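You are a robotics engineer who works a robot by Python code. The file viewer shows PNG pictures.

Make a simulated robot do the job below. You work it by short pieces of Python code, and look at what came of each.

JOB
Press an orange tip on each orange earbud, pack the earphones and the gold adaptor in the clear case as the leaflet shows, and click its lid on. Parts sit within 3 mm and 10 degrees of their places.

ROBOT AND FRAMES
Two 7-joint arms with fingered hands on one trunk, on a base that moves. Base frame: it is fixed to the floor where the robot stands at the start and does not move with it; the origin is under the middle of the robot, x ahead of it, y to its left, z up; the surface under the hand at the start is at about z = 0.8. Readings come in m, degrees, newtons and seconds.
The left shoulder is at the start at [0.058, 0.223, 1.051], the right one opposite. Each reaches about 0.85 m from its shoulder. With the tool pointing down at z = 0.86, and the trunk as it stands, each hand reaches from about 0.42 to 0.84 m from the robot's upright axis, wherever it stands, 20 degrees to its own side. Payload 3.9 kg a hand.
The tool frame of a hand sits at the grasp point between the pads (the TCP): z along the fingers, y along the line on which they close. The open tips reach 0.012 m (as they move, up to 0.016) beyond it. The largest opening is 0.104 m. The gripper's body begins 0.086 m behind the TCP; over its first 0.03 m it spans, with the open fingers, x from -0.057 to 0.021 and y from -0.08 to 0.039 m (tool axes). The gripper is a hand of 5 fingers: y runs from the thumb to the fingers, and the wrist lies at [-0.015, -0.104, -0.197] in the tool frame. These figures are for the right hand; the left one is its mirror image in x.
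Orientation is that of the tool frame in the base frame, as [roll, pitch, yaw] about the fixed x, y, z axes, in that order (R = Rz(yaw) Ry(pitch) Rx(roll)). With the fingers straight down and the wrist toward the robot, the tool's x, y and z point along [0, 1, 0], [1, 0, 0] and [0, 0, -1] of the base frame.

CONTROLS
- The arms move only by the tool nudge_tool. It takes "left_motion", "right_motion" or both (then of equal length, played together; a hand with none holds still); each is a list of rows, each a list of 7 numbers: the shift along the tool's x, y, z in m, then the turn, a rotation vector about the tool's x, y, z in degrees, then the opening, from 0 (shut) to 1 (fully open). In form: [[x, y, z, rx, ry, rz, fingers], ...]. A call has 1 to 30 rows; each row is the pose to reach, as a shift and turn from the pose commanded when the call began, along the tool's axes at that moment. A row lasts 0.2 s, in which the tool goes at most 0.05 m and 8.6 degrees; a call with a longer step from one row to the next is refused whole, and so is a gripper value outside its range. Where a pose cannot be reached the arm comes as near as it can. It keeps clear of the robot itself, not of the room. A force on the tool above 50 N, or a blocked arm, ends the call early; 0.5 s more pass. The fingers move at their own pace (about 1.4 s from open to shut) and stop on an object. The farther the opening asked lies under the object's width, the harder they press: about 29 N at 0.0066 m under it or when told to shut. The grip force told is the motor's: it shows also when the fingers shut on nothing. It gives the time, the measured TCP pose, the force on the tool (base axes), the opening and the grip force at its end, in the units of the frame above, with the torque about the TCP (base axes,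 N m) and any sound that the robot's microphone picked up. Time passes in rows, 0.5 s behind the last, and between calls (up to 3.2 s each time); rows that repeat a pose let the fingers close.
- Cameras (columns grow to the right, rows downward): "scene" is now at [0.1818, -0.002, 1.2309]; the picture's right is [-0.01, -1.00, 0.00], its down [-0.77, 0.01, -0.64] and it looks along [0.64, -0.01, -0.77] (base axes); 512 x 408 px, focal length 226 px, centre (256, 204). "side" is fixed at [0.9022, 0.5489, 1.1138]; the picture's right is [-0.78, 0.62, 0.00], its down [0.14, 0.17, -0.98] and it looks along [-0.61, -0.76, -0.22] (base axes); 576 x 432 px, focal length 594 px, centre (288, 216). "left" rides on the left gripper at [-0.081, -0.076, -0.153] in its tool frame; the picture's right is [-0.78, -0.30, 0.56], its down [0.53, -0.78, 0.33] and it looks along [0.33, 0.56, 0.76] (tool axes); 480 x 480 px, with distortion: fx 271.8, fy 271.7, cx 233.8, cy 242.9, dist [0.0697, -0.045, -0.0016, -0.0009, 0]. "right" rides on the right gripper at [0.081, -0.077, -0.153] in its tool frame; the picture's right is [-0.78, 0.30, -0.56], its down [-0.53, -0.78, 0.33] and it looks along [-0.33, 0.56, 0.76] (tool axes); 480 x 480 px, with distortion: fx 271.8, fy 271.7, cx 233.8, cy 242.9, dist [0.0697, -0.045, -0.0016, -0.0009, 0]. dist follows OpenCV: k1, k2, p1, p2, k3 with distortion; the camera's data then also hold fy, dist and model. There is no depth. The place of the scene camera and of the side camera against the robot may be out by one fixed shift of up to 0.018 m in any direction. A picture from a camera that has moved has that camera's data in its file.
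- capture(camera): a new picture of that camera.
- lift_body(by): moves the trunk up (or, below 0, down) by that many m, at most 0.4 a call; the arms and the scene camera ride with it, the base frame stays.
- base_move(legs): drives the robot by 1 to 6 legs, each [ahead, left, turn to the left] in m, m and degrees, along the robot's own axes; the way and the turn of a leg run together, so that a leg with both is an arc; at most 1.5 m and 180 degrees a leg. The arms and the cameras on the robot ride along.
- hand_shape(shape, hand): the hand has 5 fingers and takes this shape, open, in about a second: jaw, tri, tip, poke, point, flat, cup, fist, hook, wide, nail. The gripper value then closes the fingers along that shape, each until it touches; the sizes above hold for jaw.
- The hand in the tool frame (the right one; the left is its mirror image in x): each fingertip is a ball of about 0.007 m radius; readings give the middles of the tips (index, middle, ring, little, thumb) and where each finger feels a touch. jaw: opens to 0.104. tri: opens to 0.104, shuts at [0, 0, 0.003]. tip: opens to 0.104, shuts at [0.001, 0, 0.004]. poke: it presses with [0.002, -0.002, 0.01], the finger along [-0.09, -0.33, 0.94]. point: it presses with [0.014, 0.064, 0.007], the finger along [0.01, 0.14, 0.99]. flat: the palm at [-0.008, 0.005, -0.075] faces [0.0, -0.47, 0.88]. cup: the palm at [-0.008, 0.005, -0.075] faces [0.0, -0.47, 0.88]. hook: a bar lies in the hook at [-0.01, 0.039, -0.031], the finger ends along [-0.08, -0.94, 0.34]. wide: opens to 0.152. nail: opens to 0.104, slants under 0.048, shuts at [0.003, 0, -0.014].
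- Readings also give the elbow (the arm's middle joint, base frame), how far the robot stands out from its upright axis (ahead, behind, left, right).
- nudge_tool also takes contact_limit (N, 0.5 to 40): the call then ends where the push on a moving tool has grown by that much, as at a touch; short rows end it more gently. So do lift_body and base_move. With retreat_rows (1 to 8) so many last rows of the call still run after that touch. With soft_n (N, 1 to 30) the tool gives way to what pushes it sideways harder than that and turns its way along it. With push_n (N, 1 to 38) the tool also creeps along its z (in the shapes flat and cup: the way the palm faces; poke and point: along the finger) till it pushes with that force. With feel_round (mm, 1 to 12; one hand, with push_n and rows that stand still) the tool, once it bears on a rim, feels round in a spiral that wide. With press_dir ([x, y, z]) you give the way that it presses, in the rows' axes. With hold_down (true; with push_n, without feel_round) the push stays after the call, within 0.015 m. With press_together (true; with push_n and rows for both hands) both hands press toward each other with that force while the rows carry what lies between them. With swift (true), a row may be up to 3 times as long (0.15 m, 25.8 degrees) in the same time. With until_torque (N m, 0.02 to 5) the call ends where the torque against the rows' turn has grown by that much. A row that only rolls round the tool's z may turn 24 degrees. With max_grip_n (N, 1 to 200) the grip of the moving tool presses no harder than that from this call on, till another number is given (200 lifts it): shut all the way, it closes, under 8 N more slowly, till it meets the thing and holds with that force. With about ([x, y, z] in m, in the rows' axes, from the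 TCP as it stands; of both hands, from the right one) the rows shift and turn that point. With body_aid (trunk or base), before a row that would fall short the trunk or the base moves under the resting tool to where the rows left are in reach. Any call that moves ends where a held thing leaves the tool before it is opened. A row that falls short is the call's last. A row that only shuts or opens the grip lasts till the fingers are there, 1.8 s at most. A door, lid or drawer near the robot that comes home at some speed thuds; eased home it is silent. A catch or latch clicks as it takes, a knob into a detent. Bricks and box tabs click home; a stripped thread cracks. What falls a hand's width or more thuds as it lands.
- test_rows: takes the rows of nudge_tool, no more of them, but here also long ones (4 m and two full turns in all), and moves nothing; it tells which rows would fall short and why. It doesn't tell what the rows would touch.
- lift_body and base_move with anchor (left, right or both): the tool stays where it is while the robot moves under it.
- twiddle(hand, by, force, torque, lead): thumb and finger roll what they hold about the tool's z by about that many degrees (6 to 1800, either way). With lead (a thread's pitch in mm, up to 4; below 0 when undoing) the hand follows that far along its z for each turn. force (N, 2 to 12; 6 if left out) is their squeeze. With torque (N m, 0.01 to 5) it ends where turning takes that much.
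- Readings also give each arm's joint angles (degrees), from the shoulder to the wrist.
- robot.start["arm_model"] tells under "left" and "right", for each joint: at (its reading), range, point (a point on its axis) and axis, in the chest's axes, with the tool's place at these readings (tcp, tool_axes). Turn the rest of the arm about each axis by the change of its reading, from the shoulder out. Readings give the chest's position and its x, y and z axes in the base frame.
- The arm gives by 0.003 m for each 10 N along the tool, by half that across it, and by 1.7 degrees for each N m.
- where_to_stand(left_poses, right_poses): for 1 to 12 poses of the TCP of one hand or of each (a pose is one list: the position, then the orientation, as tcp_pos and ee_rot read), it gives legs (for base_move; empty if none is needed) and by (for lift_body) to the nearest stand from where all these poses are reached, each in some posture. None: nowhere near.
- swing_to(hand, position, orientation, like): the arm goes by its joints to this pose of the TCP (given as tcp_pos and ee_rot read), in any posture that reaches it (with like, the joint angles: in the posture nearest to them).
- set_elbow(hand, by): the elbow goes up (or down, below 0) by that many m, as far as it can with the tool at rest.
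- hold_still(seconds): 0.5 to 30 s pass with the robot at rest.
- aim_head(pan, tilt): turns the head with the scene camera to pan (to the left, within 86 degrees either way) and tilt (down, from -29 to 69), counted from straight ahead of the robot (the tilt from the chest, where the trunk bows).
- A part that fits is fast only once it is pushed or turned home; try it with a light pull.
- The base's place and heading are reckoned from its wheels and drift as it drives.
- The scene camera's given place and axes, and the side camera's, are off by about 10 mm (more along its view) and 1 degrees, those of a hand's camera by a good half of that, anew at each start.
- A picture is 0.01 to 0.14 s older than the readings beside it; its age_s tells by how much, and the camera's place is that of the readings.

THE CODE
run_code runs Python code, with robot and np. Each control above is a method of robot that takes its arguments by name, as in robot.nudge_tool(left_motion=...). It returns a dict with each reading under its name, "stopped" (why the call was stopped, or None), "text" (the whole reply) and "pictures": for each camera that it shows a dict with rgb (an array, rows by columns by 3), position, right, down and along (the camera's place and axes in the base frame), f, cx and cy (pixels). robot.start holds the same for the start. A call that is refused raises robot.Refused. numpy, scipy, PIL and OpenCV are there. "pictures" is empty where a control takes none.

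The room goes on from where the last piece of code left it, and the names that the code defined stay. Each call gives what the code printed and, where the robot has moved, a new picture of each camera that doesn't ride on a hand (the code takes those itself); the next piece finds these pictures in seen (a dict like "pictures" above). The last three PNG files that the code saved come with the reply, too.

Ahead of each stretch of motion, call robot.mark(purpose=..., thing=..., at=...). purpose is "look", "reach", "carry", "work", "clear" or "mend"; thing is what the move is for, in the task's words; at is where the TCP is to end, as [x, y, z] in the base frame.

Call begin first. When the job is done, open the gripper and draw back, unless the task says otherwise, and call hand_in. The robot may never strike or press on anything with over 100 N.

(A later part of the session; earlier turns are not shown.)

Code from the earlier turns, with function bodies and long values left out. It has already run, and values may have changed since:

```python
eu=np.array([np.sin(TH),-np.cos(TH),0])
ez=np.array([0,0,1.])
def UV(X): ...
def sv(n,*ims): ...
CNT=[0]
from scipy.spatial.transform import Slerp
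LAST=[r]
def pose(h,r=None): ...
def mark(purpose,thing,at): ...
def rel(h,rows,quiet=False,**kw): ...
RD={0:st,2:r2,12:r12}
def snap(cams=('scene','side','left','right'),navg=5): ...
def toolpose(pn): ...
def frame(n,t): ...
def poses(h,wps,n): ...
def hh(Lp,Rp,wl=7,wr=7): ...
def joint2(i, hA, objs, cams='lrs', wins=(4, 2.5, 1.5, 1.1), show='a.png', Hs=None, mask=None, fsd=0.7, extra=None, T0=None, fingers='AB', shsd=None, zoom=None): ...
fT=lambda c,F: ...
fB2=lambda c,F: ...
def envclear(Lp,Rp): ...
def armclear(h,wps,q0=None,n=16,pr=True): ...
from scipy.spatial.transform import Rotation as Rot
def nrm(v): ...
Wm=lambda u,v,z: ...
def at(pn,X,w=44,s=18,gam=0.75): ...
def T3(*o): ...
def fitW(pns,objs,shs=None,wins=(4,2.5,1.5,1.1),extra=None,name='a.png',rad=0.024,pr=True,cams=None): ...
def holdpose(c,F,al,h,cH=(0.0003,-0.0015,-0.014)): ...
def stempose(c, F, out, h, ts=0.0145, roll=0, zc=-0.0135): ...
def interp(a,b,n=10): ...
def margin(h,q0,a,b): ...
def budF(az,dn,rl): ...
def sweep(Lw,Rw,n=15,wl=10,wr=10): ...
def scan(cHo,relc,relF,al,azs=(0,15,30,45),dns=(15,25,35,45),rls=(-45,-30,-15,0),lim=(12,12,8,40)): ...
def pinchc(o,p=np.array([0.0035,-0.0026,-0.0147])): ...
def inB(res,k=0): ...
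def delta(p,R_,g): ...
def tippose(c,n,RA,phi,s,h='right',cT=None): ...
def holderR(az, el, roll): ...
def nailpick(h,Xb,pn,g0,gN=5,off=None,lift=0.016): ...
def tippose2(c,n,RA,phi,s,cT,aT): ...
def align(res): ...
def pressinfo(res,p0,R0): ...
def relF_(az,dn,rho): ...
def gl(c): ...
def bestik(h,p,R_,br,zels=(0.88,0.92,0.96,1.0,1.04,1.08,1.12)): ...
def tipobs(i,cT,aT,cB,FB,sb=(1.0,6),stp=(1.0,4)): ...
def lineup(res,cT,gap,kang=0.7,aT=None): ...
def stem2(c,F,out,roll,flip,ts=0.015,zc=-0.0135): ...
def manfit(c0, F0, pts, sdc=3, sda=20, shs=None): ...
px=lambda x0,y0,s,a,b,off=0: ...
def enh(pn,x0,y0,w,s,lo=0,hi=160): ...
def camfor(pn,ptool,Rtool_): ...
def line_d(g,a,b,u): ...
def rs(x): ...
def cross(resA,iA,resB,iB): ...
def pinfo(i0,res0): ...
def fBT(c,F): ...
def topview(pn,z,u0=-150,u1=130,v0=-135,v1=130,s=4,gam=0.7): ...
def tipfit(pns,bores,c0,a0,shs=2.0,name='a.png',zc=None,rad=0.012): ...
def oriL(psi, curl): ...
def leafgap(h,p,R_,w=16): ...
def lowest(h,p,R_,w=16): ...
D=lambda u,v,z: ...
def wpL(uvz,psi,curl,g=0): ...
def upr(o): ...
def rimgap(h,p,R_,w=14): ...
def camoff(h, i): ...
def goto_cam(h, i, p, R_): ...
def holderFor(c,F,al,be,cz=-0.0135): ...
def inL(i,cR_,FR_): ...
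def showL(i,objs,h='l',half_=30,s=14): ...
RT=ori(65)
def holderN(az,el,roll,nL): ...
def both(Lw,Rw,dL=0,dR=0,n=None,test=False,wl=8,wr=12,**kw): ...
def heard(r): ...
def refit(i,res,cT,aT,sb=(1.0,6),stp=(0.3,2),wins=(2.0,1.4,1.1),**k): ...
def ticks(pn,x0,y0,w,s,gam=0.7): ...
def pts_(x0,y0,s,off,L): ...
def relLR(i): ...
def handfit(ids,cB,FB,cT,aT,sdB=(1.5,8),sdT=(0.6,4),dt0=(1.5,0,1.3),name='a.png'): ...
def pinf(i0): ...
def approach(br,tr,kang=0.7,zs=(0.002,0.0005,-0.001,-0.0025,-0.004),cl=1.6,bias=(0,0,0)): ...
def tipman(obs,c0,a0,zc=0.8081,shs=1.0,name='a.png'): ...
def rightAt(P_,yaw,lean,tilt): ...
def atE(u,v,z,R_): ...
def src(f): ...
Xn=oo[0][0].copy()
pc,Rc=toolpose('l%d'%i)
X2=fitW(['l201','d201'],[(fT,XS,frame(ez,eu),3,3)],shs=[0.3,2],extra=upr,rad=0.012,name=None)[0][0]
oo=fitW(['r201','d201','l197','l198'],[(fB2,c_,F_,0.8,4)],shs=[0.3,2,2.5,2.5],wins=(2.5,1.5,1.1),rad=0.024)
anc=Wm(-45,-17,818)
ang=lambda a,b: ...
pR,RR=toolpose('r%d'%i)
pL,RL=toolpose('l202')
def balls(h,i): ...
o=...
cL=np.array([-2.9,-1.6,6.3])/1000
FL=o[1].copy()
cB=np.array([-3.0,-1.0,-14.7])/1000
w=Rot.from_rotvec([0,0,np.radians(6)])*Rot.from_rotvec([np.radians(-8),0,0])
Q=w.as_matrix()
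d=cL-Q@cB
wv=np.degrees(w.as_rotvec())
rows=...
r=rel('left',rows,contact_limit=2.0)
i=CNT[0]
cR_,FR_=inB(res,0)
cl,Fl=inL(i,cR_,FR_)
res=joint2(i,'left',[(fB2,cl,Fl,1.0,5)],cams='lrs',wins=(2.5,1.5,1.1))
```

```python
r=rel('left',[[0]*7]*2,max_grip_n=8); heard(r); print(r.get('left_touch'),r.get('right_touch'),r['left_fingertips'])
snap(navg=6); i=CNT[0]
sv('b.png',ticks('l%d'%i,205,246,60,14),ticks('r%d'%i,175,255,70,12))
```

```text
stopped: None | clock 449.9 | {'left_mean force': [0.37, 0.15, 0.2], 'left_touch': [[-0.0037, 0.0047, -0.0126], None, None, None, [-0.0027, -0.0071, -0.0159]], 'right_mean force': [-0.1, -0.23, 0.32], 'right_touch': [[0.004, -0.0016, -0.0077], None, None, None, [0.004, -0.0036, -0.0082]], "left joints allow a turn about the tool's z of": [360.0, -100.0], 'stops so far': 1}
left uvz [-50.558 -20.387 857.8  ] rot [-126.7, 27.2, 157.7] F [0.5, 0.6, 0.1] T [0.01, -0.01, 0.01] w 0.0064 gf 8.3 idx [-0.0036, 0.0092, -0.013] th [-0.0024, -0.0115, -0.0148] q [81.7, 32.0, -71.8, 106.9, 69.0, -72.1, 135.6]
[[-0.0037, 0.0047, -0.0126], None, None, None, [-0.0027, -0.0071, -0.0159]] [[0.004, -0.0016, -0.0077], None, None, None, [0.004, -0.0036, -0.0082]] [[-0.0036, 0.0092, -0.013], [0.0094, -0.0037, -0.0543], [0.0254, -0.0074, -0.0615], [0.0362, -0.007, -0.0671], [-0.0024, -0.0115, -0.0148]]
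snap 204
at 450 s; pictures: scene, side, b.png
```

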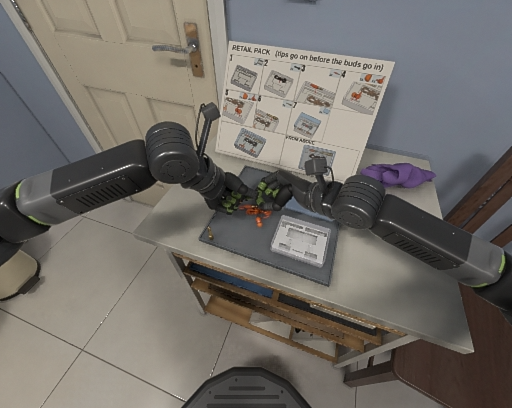

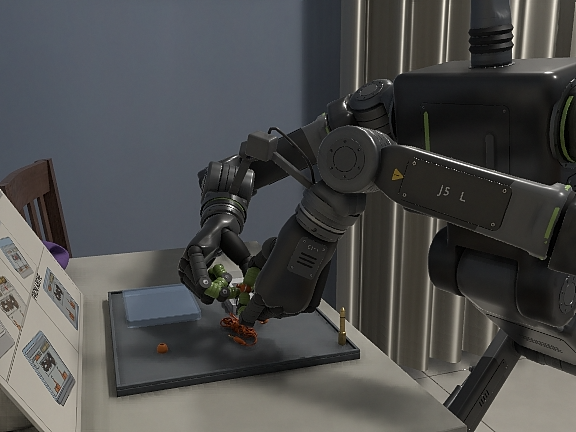

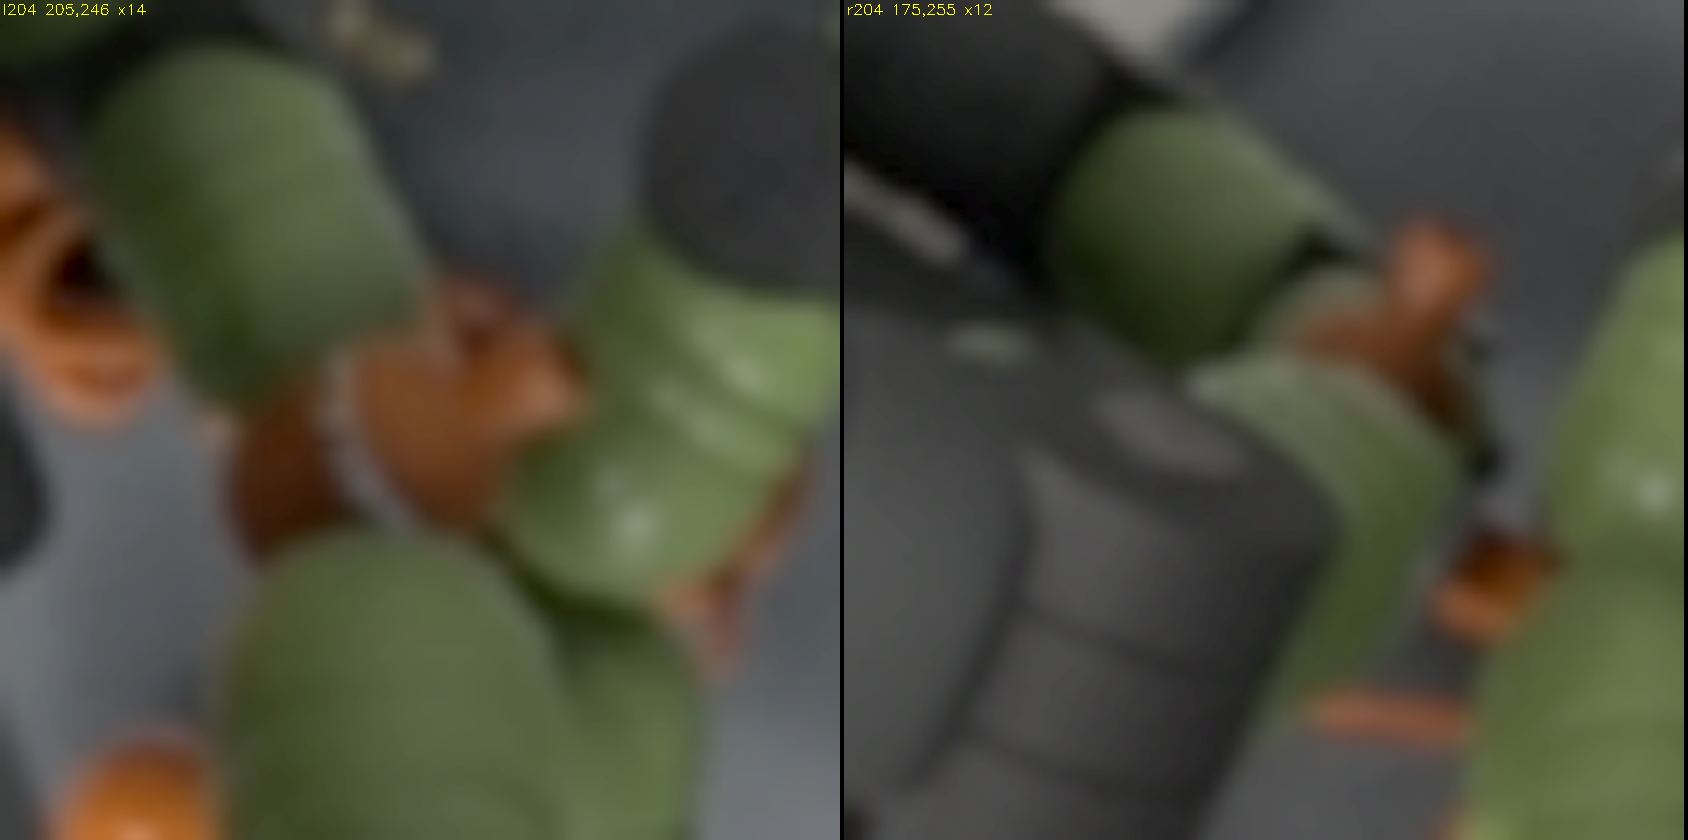

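```python
for k in sorted(RD):
    r_=RD[k]; t=r_.get('left_touch')
    if t and t[0] is not None and t[4] is not None and r_['left_grasp_force']>6 and k>90:
        print(k,'t%.0f'%r_['clock'],'w',round(r_['left_grip_width']*1000,1),'gf',r_['left_grasp_force'],(np.array(t[0])*1000).round(1),(np.array(t[4])*1000).round(1),'tips',(np.array(r_['left_fingertips'])[[0,4]]*1000).round(1).tolist())
```

```text
91 t195 w 6.5 gf 8.3 [ -4.8   5.  -12.9] [ -4.6  -5.6 -16.5] tips [[-5.6, 8.4, -13.0], [-2.7, -12.0, -15.1]]
92 t198 w 6.4 gf 8.5 [ -4.    4.3 -13.7] [ -4.9  -7.4 -15. ] tips [[-4.5, 9.4, -14.0], [-4.5, -11.7, -15.6]]
93 t202 w 5.7 gf 8.1 [ -2.7   4.7 -13. ] [ -3.2  -6.7 -14.7] tips [[-3.8, 8.0, -12.7], [-2.5, -11.6, -15.4]]
94 t203 w 5.3 gf 17.2 [ -3.5   4.9 -14.3] [ -2.4  -5.8 -15.9] tips [[-3.8, 8.0, -12.7], [-3.8, -11.2, -16.4]]
95 t205 w 5.3 gf 17.0 [ -3.    4.4 -13.8] [ -3.3  -6.2 -15.2] tips [[-4.0, 8.4, -13.2], [-3.8, -11.2, -16.4]]
96 t206 w 5.1 gf 16.5 [ -2.8   5.4 -13.4] [ -3.3  -6.1 -15.3] tips [[-4.0, 8.4, -13.2], [-3.8, -11.2, -16.4]]
97 t208 w 5.1 gf 17.0 [ -2.1   4.9 -14.6] [ -2.5  -5.6 -14.7] tips [[-4.0, 8.4, -13.2], [-1.7, -10.6, -15.8]]
98 t210 w 4.3 gf 17.6 [ -3.7   5.3 -13.6] [ -3.4  -5.9 -15. ] tips [[-4.0, 8.4, -13.2], [-1.6, -10.9, -15.0]]
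99 t213 w 6.0 gf 8.9 [ -3.6   4.1 -14.1] [ -3.9  -6.6 -15.6] tips [[-3.9, 7.7, -13.4], [-3.7, -12.9, -14.1]]
100 t214 w 6.1 gf 9.4 [ -4.7   4.7 -14.5] [ -3.5  -6.8 -15.4] tips [[-3.9, 7.7, -13.4], [-4.7, -12.5, -15.4]]
101 t215 w 6.0 gf 9.0 [ -4.2   3.8 -14.2] [ -3.7  -7.1 -15. ] tips [[-4.2, 9.5, -14.4], [-3.7, -12.4, -15.0]]
102 t220 w 5.4 gf 9.3 [ -3.9   5.1 -14.5] [ -4.   -5.6 -14.7] tips [[-3.8, 9.3, -12.9], [-3.3, -11.3, -16.5]]
103 t229 w 5.1 gf 9.2 [ -4.2   3.3 -13.9] [ -4.9  -6.8 -14.8] tips [[-4.4, 7.6, -13.0], [-3.9, -12.2, -15.1]]
104 t232 w 5.1 gf 9.2 [ -4.2   3.9 -13.9] [ -4.   -7.8 -14.3] tips [[-4.4, 7.6, -13.0], [-3.9, -12.2, -15.1]]
105 t234 w 5.1 gf 9.1 [ -4.6   4.1 -14. ] [ -4.3  -6.8 -15.1] tips [[-4.4, 7.6, -13.0], [-3.9, -12.2, -15.1]]
106 t237 w 5.1 gf 9.1 [ -3.6   4.5 -14.2] [ -3.6  -6.4 -15.1] tips [[-4.4, 7.6, -13.0], [-3.9, -12.2, -15.1]]
107 t237 w 5.1 gf 14.3 [ -3.9   3.7 -13.8] [ -4.2  -7.5 -14.9] tips [[-3.9, 7.8, -13.5], [-4.0, -11.7, -14.9]]
108 t238 w 5.2 gf 14.1 [ -4.2   3.7 -14.1] [ -4.3  -5.9 -15.3] tips [[-3.9, 7.8, -13.5], [-4.3, -10.1, -15.9]]
109 t240 w 5.2 gf 14.1 [ -4.    4.1 -14.4] [ -4.6  -5.7 -15. ] tips [[-3.9, 7.8, -13.5], [-4.3, -10.1, -15.9]]
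110 t241 w 3.9 gf 14.3 [ -3.8   4.7 -12.3] [ -1.8  -5.3 -15.2] tips [[-3.4, 9.4, -12.4], [-2.5, -10.9, -15.4]]
111 t242 w 3.6 gf 14.4 [ -3.    5.4 -13.4] [ -1.1  -6.  -14.6] tips [[-3.4, 9.4, -12.4], [-2.5, -10.9, -15.4]]
112 t244 w 1.6 gf 14.2 [ -5.8   2.9 -12.7] [ -4.   -4.8 -16.3] tips [[-6.1, 7.1, -13.6], [-2.1, -8.7, -16.1]]
113 t245 w 2.3 gf 14.2 [ -4.7   3.  -13.5] [ -5.3  -5.  -15.9] tips [[-5.8, 5.7, -14.4], [-4.0, -9.0, -15.6]]
114 t246 w 2.3 gf 14.4 [ -4.3   3.  -14. ] [ -5.2  -5.1 -17.1] tips [[-5.8, 5.7, -14.4], [-4.0, -9.0, -15.6]]
115 t248 w 2.0 gf 6.7 [ -4.6   3.3 -14.5] [ -3.7  -3.4 -15.7] tips [[-6.0, 6.4, -15.6], [-6.3, -9.4, -16.1]]
116 t248 w 0.8 gf 6.2 [ -1.8   3.5 -14.1] [ -1.3  -3.4 -15.6] tips [[-3.9, 6.8, -14.7], [-3.9, -9.0, -14.7]]
117 t252 w 0.0 gf 6.7 [ -1.8   3.3 -13.7] [ -1.   -3.7 -13.9] tips [[-4.3, 6.0, -12.8], [-3.9, -9.0, -14.7]]
119 t258 w 0.0 gf 6.2 [ -1.9   3.6 -14.4] [ -1.6  -3.8 -15. ] tips [[-4.3, 6.0, -12.8], [-4.3, -9.1, -15.1]]
120 t258 w 0.0 gf 6.2 [ -1.9   3.6 -14.4] [ -1.6  -3.8 -15. ] tips [[-4.3, 6.0, -12.8], [-4.3, -9.1, -15.1]]
121 t259 w 0.0 gf 6.7 [ -2.    2.8 -14.3] [ -1.   -4.3 -15. ] tips [[-4.3, 6.0, -12.8], [-4.3, -9.1, -15.1]]
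125 t266 w 7.9 gf 8.4 [ -3.8   4.4 -15. ] [ -3.2  -6.2 -13.7] tips [[-3.6, 10.1, -13.6], [-3.5, -11.7, -16.0]]
126 t269 w 6.9 gf 7.5 [ -2.9   5.2 -15. ] [ -3.8  -6.1 -13.9] tips [[-3.6, 10.1, -13.6], [-3.1, -11.7, -15.0]]
127 t272 w 6.9 gf 8.1 [ -3.3   4.8 -15.1] [ -4.1  -5.7 -14.2] tips [[-3.6, 10.1, -13.6], [-4.2, -12.4, -15.4]]
128 t274 w 6.9 gf 7.9 [ -4.1   4.6 -14.7] [ -1.9  -5.6 -14. ] tips [[-3.6, 10.1, -13.6], [-3.0, -12.3, -15.1]]
129 t277 w 6.9 gf 7.9 [ -4.4   5.  -14.5] [ -3.2  -6.1 -13.3] tips [[-3.6, 10.1, -13.6], [-3.0, -12.3, -15.1]]
130 t280 w 6.4 gf 15.2 [ -3.1   5.2 -14.5] [ -3.1  -5.8 -14.8] tips [[-4.0, 9.8, -13.9], [-1.7, -11.3, -15.6]]
131 t281 w 6.4 gf 14.5 [ -4.1   6.7 -15.3] [ -4.4  -5.5 -14.7] tips [[-4.0, 9.8, -13.9], [-4.2, -11.2, -16.7]]
132 t283 w 6.3 gf 14.4 [ -3.7   6.2 -14.7] [ -3.5  -5.8 -14.3] tips [[-4.0, 9.8, -13.9], [-3.0, -10.9, -16.7]]
133 t284 w 6.5 gf 14.8 [ -4.1   5.3 -14.9] [ -4.4  -5.2 -15.2] tips [[-4.0, 9.8, -13.9], [-3.0, -10.9, -16.7]]
134 t286 w 5.8 gf 15.0 [ -3.    6.2 -13.7] [ -3.   -5.7 -15.2] tips [[-4.0, 9.8, -13.9], [-3.0, -10.9, -16.7]]
135 t288 w 5.3 gf 15.4 [ -2.8   4.8 -13.5] [ -3.2  -6.9 -13.6] tips [[-4.3, 8.6, -15.0], [-2.1, -11.2, -15.0]]
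136 t290 w 6.6 gf 14.9 [ -4.4   4.9 -15. ] [ -4.2  -5.5 -14. ] tips [[-4.3, 8.6, -15.0], [-4.3, -11.4, -14.3]]
137 t292 w 6.6 gf 7.2 [ -3.8   4.4 -13.9] [ -4.2  -5.5 -14. ] tips [[-4.1, 9.2, -14.2], [-3.9, -11.2, -15.1]]
138 t296 w 6.9 gf 6.4 [ -3.3   4.1 -15.5] [ -3.2  -5.8 -15.1] tips [[-3.6, 9.3, -14.3], [-2.5, -12.7, -15.0]]
162 t355 w 6.2 gf 8.5 [ -3.7   4.8 -13.5] [ -1.8  -7.6 -12.9] tips [[-4.1, 8.9, -13.8], [-1.9, -12.2, -14.4]]
163 t357 w 6.1 gf 7.4 [ -3.9   3.9 -11.7] [ -1.7  -6.8 -12.9] tips [[-4.1, 8.9, -13.8], [-1.9, -12.2, -14.4]]
164 t360 w 5.9 gf 8.2 [ -4.2   4.3 -11.9] [ -3.4  -7.  -13. ] tips [[-4.1, 8.9, -13.8], [-3.4, -11.1, -15.0]]
165 t363 w 5.9 gf 7.9 [ -4.    4.8 -11.4] [ -2.6  -7.4 -13.5] tips [[-4.1, 8.9, -13.8], [-3.4, -11.1, -15.0]]
166 t365 w 6.0 gf 8.2 [ -3.6   5.4 -12.1] [ -2.3  -7.3 -12.8] tips [[-4.1, 8.9, -13.8], [-3.4, -11.1, -15.0]]
167 t366 w 6.0 gf 8.5 [ -4.1   5.3 -11.4] [ -2.9  -7.2 -13.1] tips [[-4.1, 8.9, -13.8], [-3.4, -11.1, -15.0]]
168 t368 w 5.1 gf 8.0 [ -4.1   4.2 -10.4] [ -2.7  -7.  -11.9] tips [[-4.1, 8.9, -13.8], [-3.4, -11.1, -15.0]]
169 t370 w 5.1 gf 8.2 [-3.8  3.4 -9.9] [ -2.7  -6.6 -11.3] tips [[-4.1, 8.9, -13.8], [-3.4, -11.1, -15.0]]
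175 t384 w 8.2 gf 8.0 [ -3.7   5.2 -14.9] [ -3.4  -7.3 -14.7] tips [[-3.6, 10.1, -14.0], [-2.6, -11.9, -15.3]]
176 t386 w 8.2 gf 8.3 [ -3.5   5.8 -14.9] [ -2.9  -7.  -14.8] tips [[-3.6, 10.1, -14.0], [-4.0, -12.9, -16.0]]
177 t389 w 8.1 gf 7.9 [ -4.6   6.1 -16.3] [ -3.1  -6.6 -14.4] tips [[-3.6, 10.1, -14.0], [-4.0, -12.9, -16.0]]
178 t393 w 7.3 gf 8.2 [ -4.5   6.3 -14.3] [ -2.9  -6.6 -13. ] tips [[-3.6, 10.1, -14.0], [-4.4, -13.0, -15.1]]
179 t395 w 7.4 gf 7.8 [ -3.6   6.4 -15.2] [ -2.5  -6.5 -13.5] tips [[-3.6, 10.1, -14.0], [-4.4, -13.0, -15.1]]
180 t396 w 7.4 gf 8.5 [ -3.8   6.4 -15.3] [ -3.5  -6.1 -13.3] tips [[-3.6, 10.1, -14.0], [-4.4, -13.0, -15.1]]
181 t398 w 5.4 gf 14.3 [ -3.6   5.8 -14.1] [ -2.2  -6.3 -13.7] tips [[-4.0, 10.3, -13.0], [-1.8, -10.8, -15.4]]
182 t399 w 5.6 gf 14.6 [ -3.5   5.9 -15. ] [ -2.9  -5.7 -13.7] tips [[-4.0, 10.3, -13.0], [-2.9, -10.2, -16.0]]
183 t400 w 6.1 gf 13.9 [ -3.6   5.3 -14.3] [ -3.1  -5.7 -13.7] tips [[-4.0, 9.4, -14.8], [-4.4, -11.2, -14.8]]
184 t401 w 6.1 gf 13.5 [ -4.1   5.2 -14.2] [ -4.6  -5.7 -14.5] tips [[-4.0, 9.4, -14.8], [-4.4, -11.2, -14.8]]
185 t402 w 6.1 gf 14.4 [ -3.5   4.1 -15.1] [ -3.9  -6.  -14.4] tips [[-4.0, 9.4, -14.8], [-4.4, -11.2, -14.8]]
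186 t404 w 6.1 gf 14.5 [ -3.6   5.7 -15.1] [ -3.4  -5.8 -14. ] tips [[-4.0, 9.4, -14.8], [-2.0, -10.8, -14.7]]
187 t406 w 5.5 gf 14.0 [ -5.2   6.2 -14.1] [ -1.9  -4.9 -14.7] tips [[-5.1, 10.1, -12.7], [-1.7, -10.0, -16.8]]
188 t407 w 6.2 gf 14.4 [ -4.6   5.7 -15.1] [ -3.   -6.1 -15.2] tips [[-4.3, 8.9, -13.7], [-1.7, -11.2, -16.3]]
189 t409 w 6.3 gf 14.1 [ -4.3   5.2 -15.4] [ -3.2  -6.6 -14.9] tips [[-4.3, 8.9, -13.7], [-4.2, -11.4, -15.9]]
190 t411 w 6.2 gf 13.8 [ -4.4   5.  -15.1] [ -3.6  -6.5 -14.9] tips [[-4.3, 8.9, -13.7], [-4.2, -11.4, -15.9]]
191 t415 w 6.2 gf 6.6 [ -4.2   5.2 -14.2] [ -3.3  -5.4 -14. ] tips [[-2.4, 10.1, -12.9], [-2.9, -12.0, -15.0]]
204 t450 w 6.4 gf 8.3 [ -3.7   4.7 -12.6] [ -2.7  -7.1 -15.9] tips [[-3.6, 9.2, -13.0], [-2.4, -11.5, -14.8]]
at 450 s; pictures: none, as the robot has not moved
```

```python
for k in range(2):
    r=robot.hold_still(seconds=0.5); LAST[0]=r; print(r['left_grip_width'],r['left_touch'],r['right_touch'])
```

```text
0.0064 [[-0.0039, 0.0059, -0.0132], None, None, None, [-0.0034, -0.0064, -0.0154]] [[0.0043, -0.0015, -0.0079], None, None, None, [0.0037, -0.0037, -0.0081]]
0.0064 [[-0.0041, 0.0053, -0.0125], None, None, None, [-0.0026, -0.007, -0.016]] [[0.0035, -0.001, -0.009], None, None, None, [0.0036, -0.0053, -0.0086]]
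at 451 s; pictures: scene, side
```

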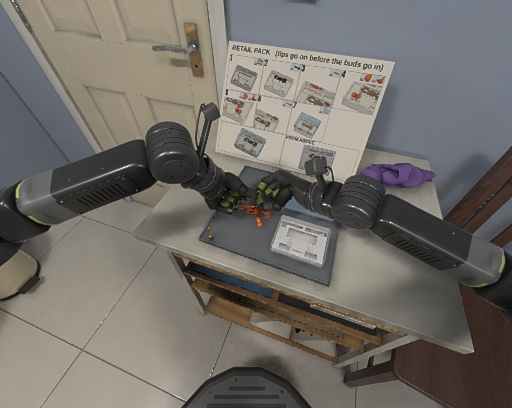

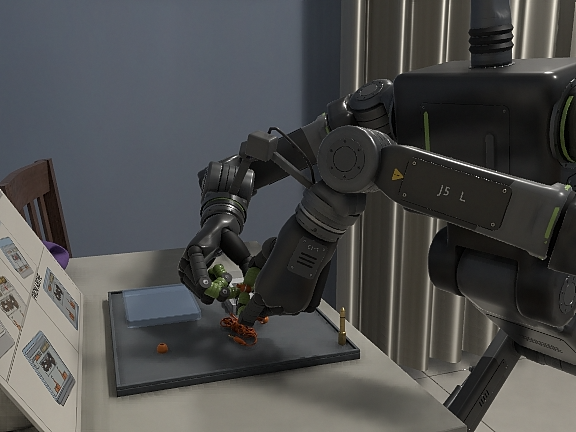

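```python
mark('clear','left earbud',pose('right')[0])
r=rel('right',[[0]*6+[0.11]]*2); heard(r); print(r['left_grip_width'],r.get('left_touch'),r.get('right_touch'))
snap(navg=6); i=CNT[0]
sv('b.png',ticks('l%d'%i,205,246,60,14),ticks('r%d'%i,175,255,70,12))
```

```text
stopped: None | clock 452.8 | {'left_mean force': [-0.07, 0.19, 0.23], 'left_touch': [[-0.0035, 0.0042, -0.0129], None, None, None, [-0.0029, -0.0071, -0.0159]], 'right_mean force': [-0.31, -0.04, 0.24], "right joints allow a turn about the tool's z of": [130.0, -20.0], 'stops so far': 1}
right uvz [-56.208 -16.749 850.4  ] rot [179.1, -53.1, 94.3] F [0.6, 0.1, 0.3] T [0.01, 0.01, 0.01] w 0.0122 gf 0.0 idx [0.0029, 0.0131, -0.0124] th [0.0027, -0.014, -0.0148] q [61.9, 45.3, -61.6, 114.1, 52.3, -39.4, 81.1]
0.0064 [[-0.0035, 0.0042, -0.0129], None, None, None, [-0.0029, -0.0071, -0.0159]] None
snap 205
at 453 s; pictures: scene, side, b.png
```

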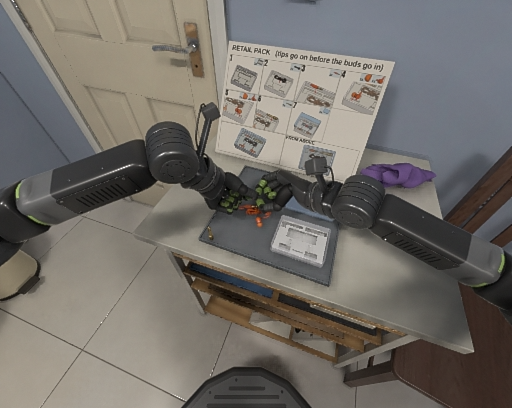

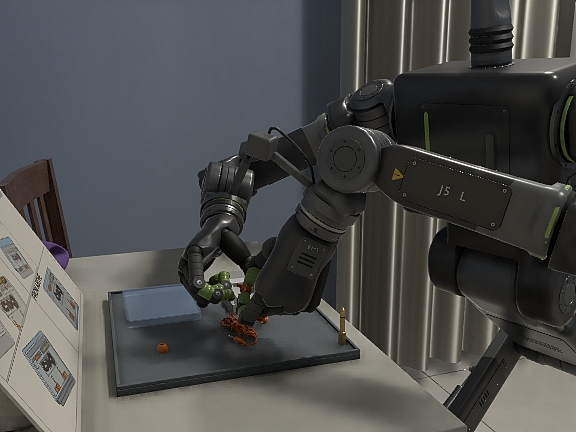

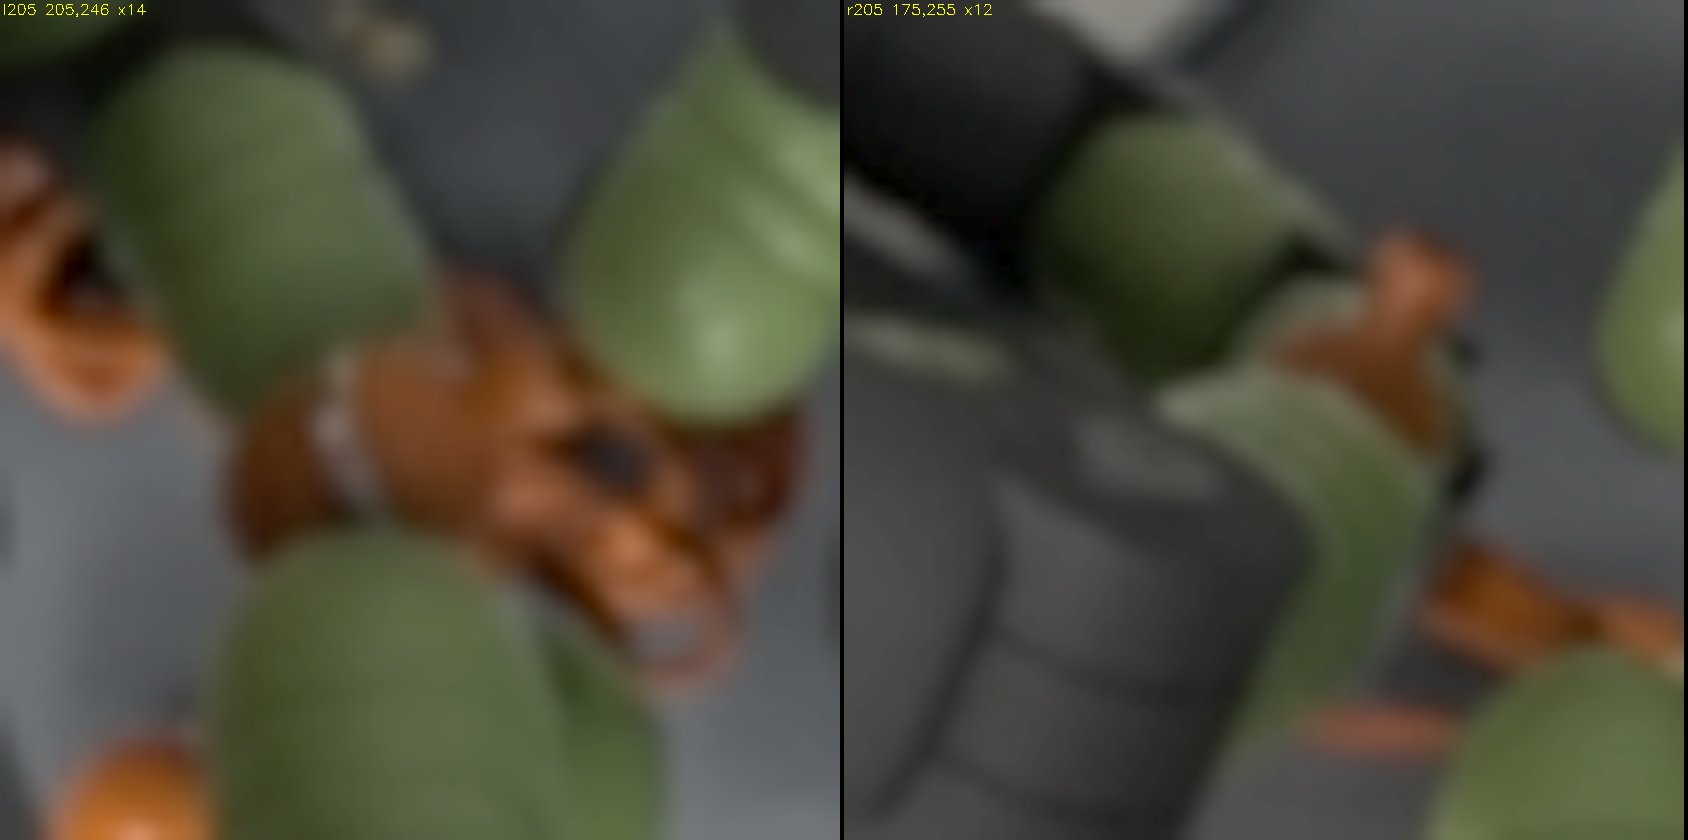

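```python
cBL=np.array([-3.2,-0.7,-14.3])/1000; nL=nrm(np.array([-0.995,-0.06,-0.04])); FBL=frame(nL,np.array([-0.03,-0.05,1]))
RLp,n_=holderN(-16,56,0,nL); cP=Wm(-64,-12,863); pLp=cP-RLp@cBL
print('stem end',UV(cP+0.0185*RLp@FBL[:,1])*1000,np.linalg.norm(cP+0.0185*RLp@FBL[:,1]-anc))
X2=fitW(['l202','l203','d205'],[(fT,X2,frame(ez,eu),3,3)],shs=[1,1,2],extra=upr,rad=0.012,name=None)[0][0]; X2[2]=0.8081
offT=np.array([0.0024,-0.0012,-0.0068]); pT=X2-RT@offT
p0,R_=pose('right'); Rm=Slerp([0,1],Rot.from_matrix([R_,RT]))
Rw=[(p0+R_@np.array([-0.012,0,-0.028]),R_,0.12),(Wm(-28,48,858),Rm(0.45).as_matrix(),0.14),(pT+D(8,-2,34),Rm(0.9).as_matrix(),0.14),(pT+D(0,0,16),RT,0.14)]
Lw=[(pLp,RLp,0)]
both(Lw,Rw,dL=4,test=True); armclear('left',Lw); armclear('right',Rw)
print([round(float(np.linalg.norm(p+R@(cBL+0.0185*FBL[:,1])-anc)*1000)) for p,R in poses('left',Lw,8)],[round(float((p+R@cBL)[2]*1000)) for p,R in poses('left',Lw,8)])
cT0=np.array([0.0035,-0.0015,-0.0067]); aT0=nrm(np.array([0.02,0.01,-1]))
Pp=tippose2(cP,n_,RLp,180,0.0245,cT0,aT0); print(UV(Pp[0])*1000,hh((pLp,RLp),Pp,6,6),envclear((pLp,RLp),Pp),lowest('left',pLp,RLp,6))
print(margin('right',LAST[0]['right_joint angles'],pose('right'),Pp))
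```

```text
stem end [-49.526 -17.098 852.667] 0.03496179035416436
  fit [-67.6  81.6 808.1] [[0.0, 0.0, 1.0], [1.0, -0.0, -0.0]]
  shifts [-0.  -0.4 -0.3 -0.  -0.9 -0.5]
18 hands [13, 25, 28, 32, 36, 42, 48, 53, 57, 54, 47, 41, 36, 35, 32, 31, 30, 25] Ltnail-Rthumb
env [19, 19, 19, 19, 18, 18, 16, 15, 14, 13, 13, 13, 14, 16, 15, 14, 16, 16]
every row is in reach
left forearm-table min 89 (row 15) end 89 | margin min 37 end 54 | elbow z end 0.921 [ 71.  32. -62.  87. 104. -52.  22.]
right forearm-table min 65 (row 0) end 133 | margin min 29 end 50 | elbow z end 0.995 [ 88.  28. -78.  82.  73. -58.  10.]
[40, 40, 39, 38, 38, 37, 36, 35] [867, 866, 866, 865, 864, 864, 863, 863]
[-54.778 -11.141 878.587] [(np.float64(18.4), 'Lthumb-Rinail'), (np.float64(19.5), 'Lthumb-Rtnail'), (np.float64(19.6), 'Lindex-Rinail')] 23 {'index': [-59.0, 12.0, np.float64(853.3)], 'thumb': [-75.0, -40.0, np.float64(854.3)], 'curl': [-109.0, 32.0, np.float64(831.0)], 'palm': [-145.0, 32.0, np.float64(855.3)], 'cam': [-203.0, -73.0, np.float64(993.5)], 'inail': [-58.0, 1.0, np.float64(854.5)], 'tnail': [-64.0, -20.0, np.float64(855.1)]}
(np.float64(27.890147051787423), np.float64(27.890147051787423), np.float64(62.33209009656287), array([ 78.783,  49.553, -78.065, 116.11 ,  49.511, -22.992,  29.33 ]))
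at 453 s; pictures: scene, side
```

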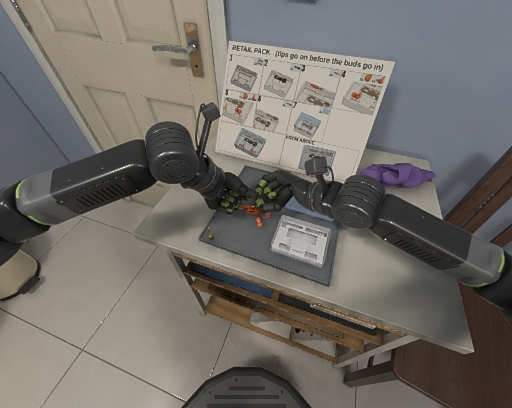

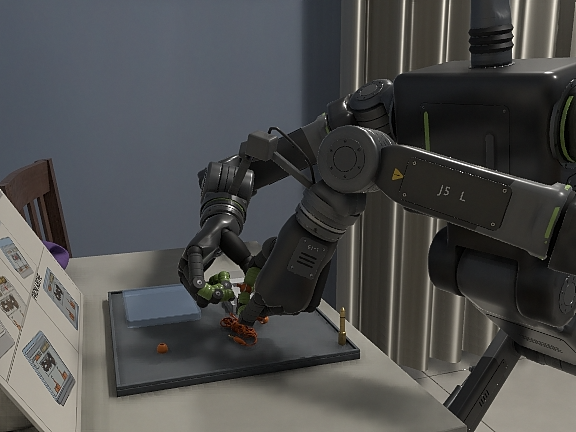

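```python
X2=Wm(-69,82.5,808.1); pT=X2-RT@offT
Rw=[(p0+R_@np.array([-0.012,0,-0.028]),R_,0.12),(Wm(-28,48,858),Rm(0.45).as_matrix(),0.14),(pT+D(8,-2,34),Rm(0.9).as_matrix(),0.14),(pT+D(0,0,16),RT,0.14)]
mark('reach','orange tip',pT)
r=both(Lw,Rw,dL=4); print(r['left_grip_width'],r.get('left_touch'))
snap(navg=6); i=CNT[0]
oo=fitW(['r%d'%i,'l%d'%i,'d%d'%i],[(fT,X2,frame(ez,eu),3,3)],shs=[0.3,1.5,2.0],extra=upr,rad=0.012)
Xn=oo[0][0].copy(); Xn[2]=0.8081
pc,Rc=toolpose('r%d'%i); print('tip in tool',(Rc.T@(Xn-pc)*1000).round(1))
sv('b.png',ticks('l%d'%i,205,246,60,14),at('r%d'%i,Xn,100,8))
```

```text
stopped: None | clock 457.4 | {'left_touch': [[-0.0035, 0.0034, -0.0135], None, None, None, [-0.0041, -0.0077, -0.0156]], "left joints allow a turn about the tool's z of": [90.0, -140.0], "right joints allow a turn about the tool's z of": [140.0, -70.0], 'stops so far': 1}
left uvz [-56.809 -15.159 852.8  ] rot [-175.5, 53.8, 59.1] F [0.1, -0.6, 0.1] T [0.0, 0.01, -0.02] w 0.007 gf 7.8 idx [-0.004, 0.0095, -0.0141] th [-0.0039, -0.0131, -0.0157] q [70.5, 32.3, -62.3, 88.0, 104.3, -51.6, 22.4]
right uvz [-70.09   86.189 819.5  ] rot [-179.8, 0.1, 134.3] F [-0.7, 0.1, 1.1] T [0.04, 0.0, 0.03] w 0.0134 gf 0.1 idx [0.0033, 0.0138, -0.0136] th [0.0028, -0.015, -0.0146] q [88.3, 27.3, -78.8, 81.7, 73.0, -58.0, 10.2]
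0.007 [[-0.0035, 0.0034, -0.0135], None, None, None, [-0.0041, -0.0077, -0.0156]]
snap 206
Traceback (most recent call last):
  File "code440", line 6, in <module>
    oo=fitW(['r%d'%i,'l%d'%i,'d%d'%i],[(fT,X2,frame(ez,eu),3,3)],shs=[0.3,1.5,2.0],extra=upr,rad=0.012)
  File "code178", line 7, in fitW
    Es=[edges(p,proj(p,Xc)[0],h+4) for p,h in zip(ps,hs)]
        ~~~~~^^^^^^^^^^^^^^^^^^^^^
  File "code78", line 12, in edges
    P_=np.vstack([k[:,0] for k in cs if len(k)>25])
ValueError: need at least one array to concatenate
at 457 s; pictures: scene, side
```

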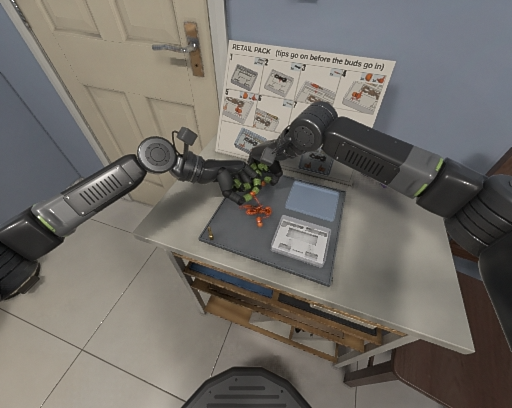

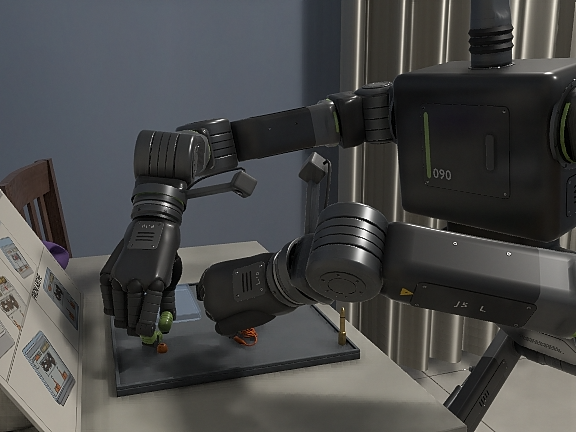

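```python
oo=fitW(['r%d'%i,'d%d'%i],[(fT,X2,frame(ez,eu),3,3)],shs=[0.3,2.0],extra=upr,rad=0.012)
Xn=oo[0][0].copy(); Xn[2]=0.8081
pc,Rc=toolpose('r%d'%i); print('tip in tool',(Rc.T@(Xn-pc)*1000).round(1), UV(pc)*1000)
sv('b.png',ticks('l%d'%i,205,246,60,14),at('r%d'%i,Xn,100,8))
```

```text
fit [-68.9  82.8 808.2] [[-0.0, 0.0, 1.0], [1.0, 0.0, 0.0]]
  shifts [-0.   0.  -1.6  0.3]
tip in tool [ 1.9 -1.7 12.5] [-69.596  85.179 820.592]
at 457 s; pictures: a.png, b.png
```

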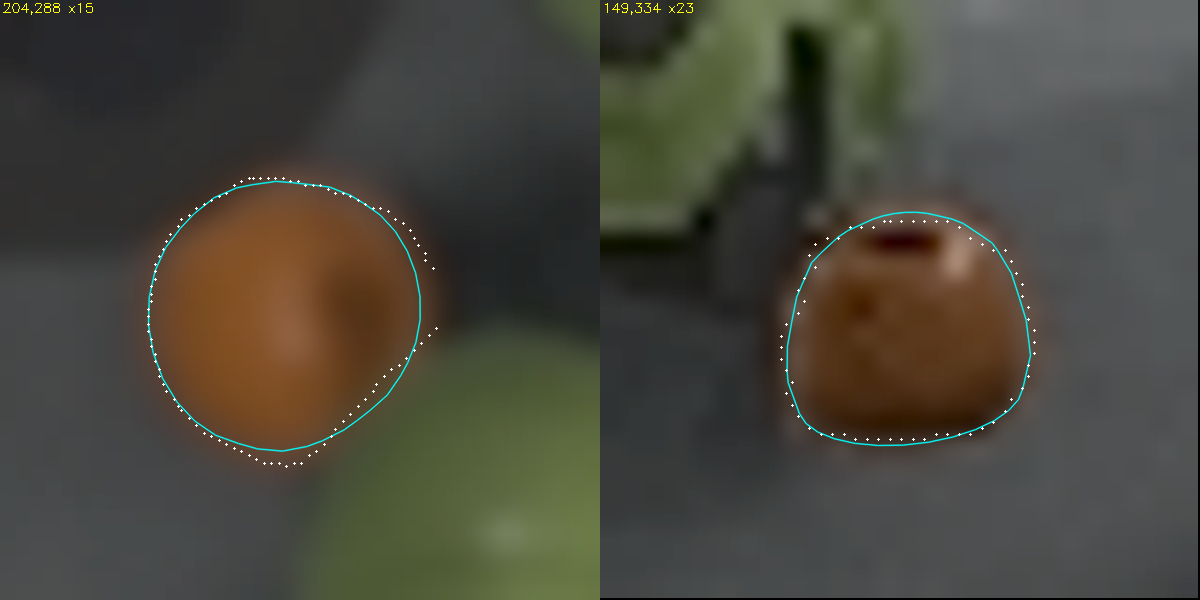

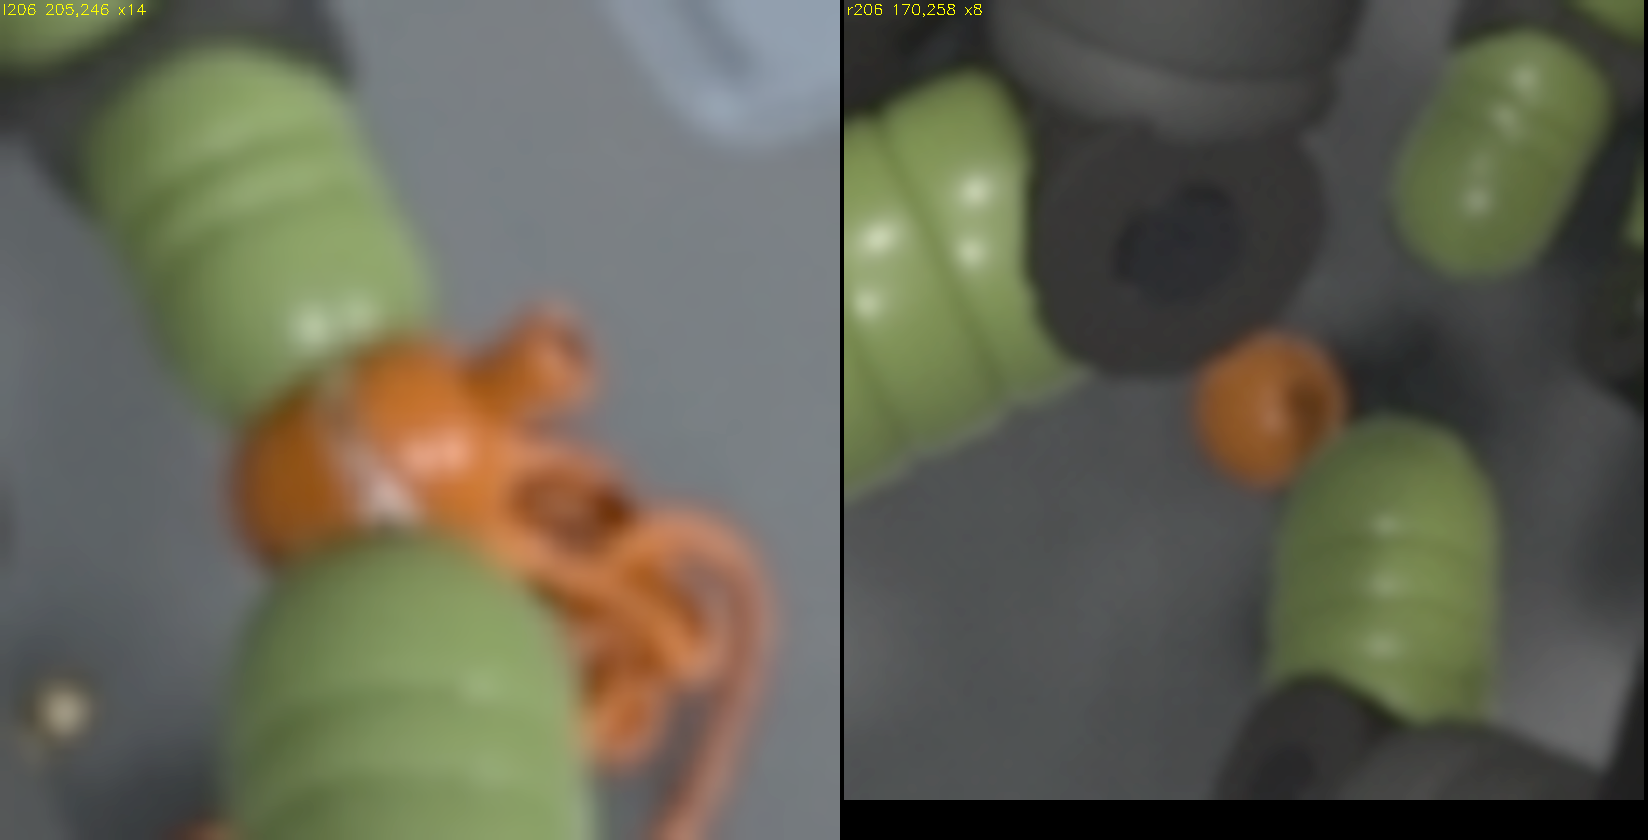

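```python
r=nailpick('right',Xn,'r206',0.14,off=offT); heard(r); print(r.get('right_touch'))
if r['stopped']:
    r=rel('right',[[0]*7]*3,max_grip_n=6,push_n=3); heard(r); print(r.get('right_touch'),r.get('left_touch'))
snap(navg=6); i=CNT[0]
sv('b.png',ticks('r%d'%i,198,272,60,14),ticks('r178',198,272,60,14))
```

```text
d [-0.504 -0.458 19.292]
stopped: stopped in row 5 (right hand): the force on the tool changed by as much as was asked; the commanded pose now lies on the row's line, as far along as the tool got | clock 459.2 | {'left_touch': [[-0.0044, 0.0037, -0.0152], None, None, None, [-0.0047, -0.0073, -0.0158]], 'right_touch': [[0.0054, 0.0153, -0.0072], None, None, None, None], "right joints allow a turn about the tool's z of": [140.0, -70.0], 'stops so far': 1, 'stopped in row 5 (right hand)': "the force on the tool changed by as much as was asked; the commanded pose now lies on the row's line, as far along as the tool got"}
right uvz [-68.435  84.355 800.9  ] rot [-179.9, 0.1, 134.3] F [-0.4, 0.1, 1.0] T [0.01, -0.02, -0.02] w 0.0136 gf 0.1 idx [0.0027, 0.0141, -0.0136] th [0.0028, -0.015, -0.0146] q [86.5, 27.3, -79.1, 81.4, 71.7, -56.4, 10.0]
[[0.0054, 0.0153, -0.0072], None, None, None, None]
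stopped: None | clock 460.9 | {'left_mean force': [-0.17, -0.2, -0.19], 'left_touch': [[-0.0045, 0.0041, -0.0135], None, None, None, [-0.0041, -0.0072, -0.0165]], 'right_mean force': [1.05, -0.36, 3.11], 'right_touch': [[0.0022, 0.006, -0.0088], None, None, None, [0.0013, -0.0073, -0.0112]], "right joints allow a turn about the tool's z of": [140.0, -70.0], 'stops so far': 1}
right uvz [-68.109  84.906 800.6  ] rot [-179.9, 0.1, 134.3] F [0.4, -0.1, 2.6] T [-0.02, -0.02, -0.02] w 0.007 gf 5.8 idx [0.0041, 0.0087, -0.0139] th [0.0032, -0.0122, -0.0151] q [86.4, 27.3, -79.1, 81.3, 71.7, -56.3, 9.9]
[[0.0022, 0.006, -0.0088], None, None, None, [0.0013, -0.0073, -0.0112]] [[-0.0045, 0.0041, -0.0135], None, None, None, [-0.0041, -0.0072, -0.0165]]
snap 207
at 461 s; pictures: scene, side, b.png
```

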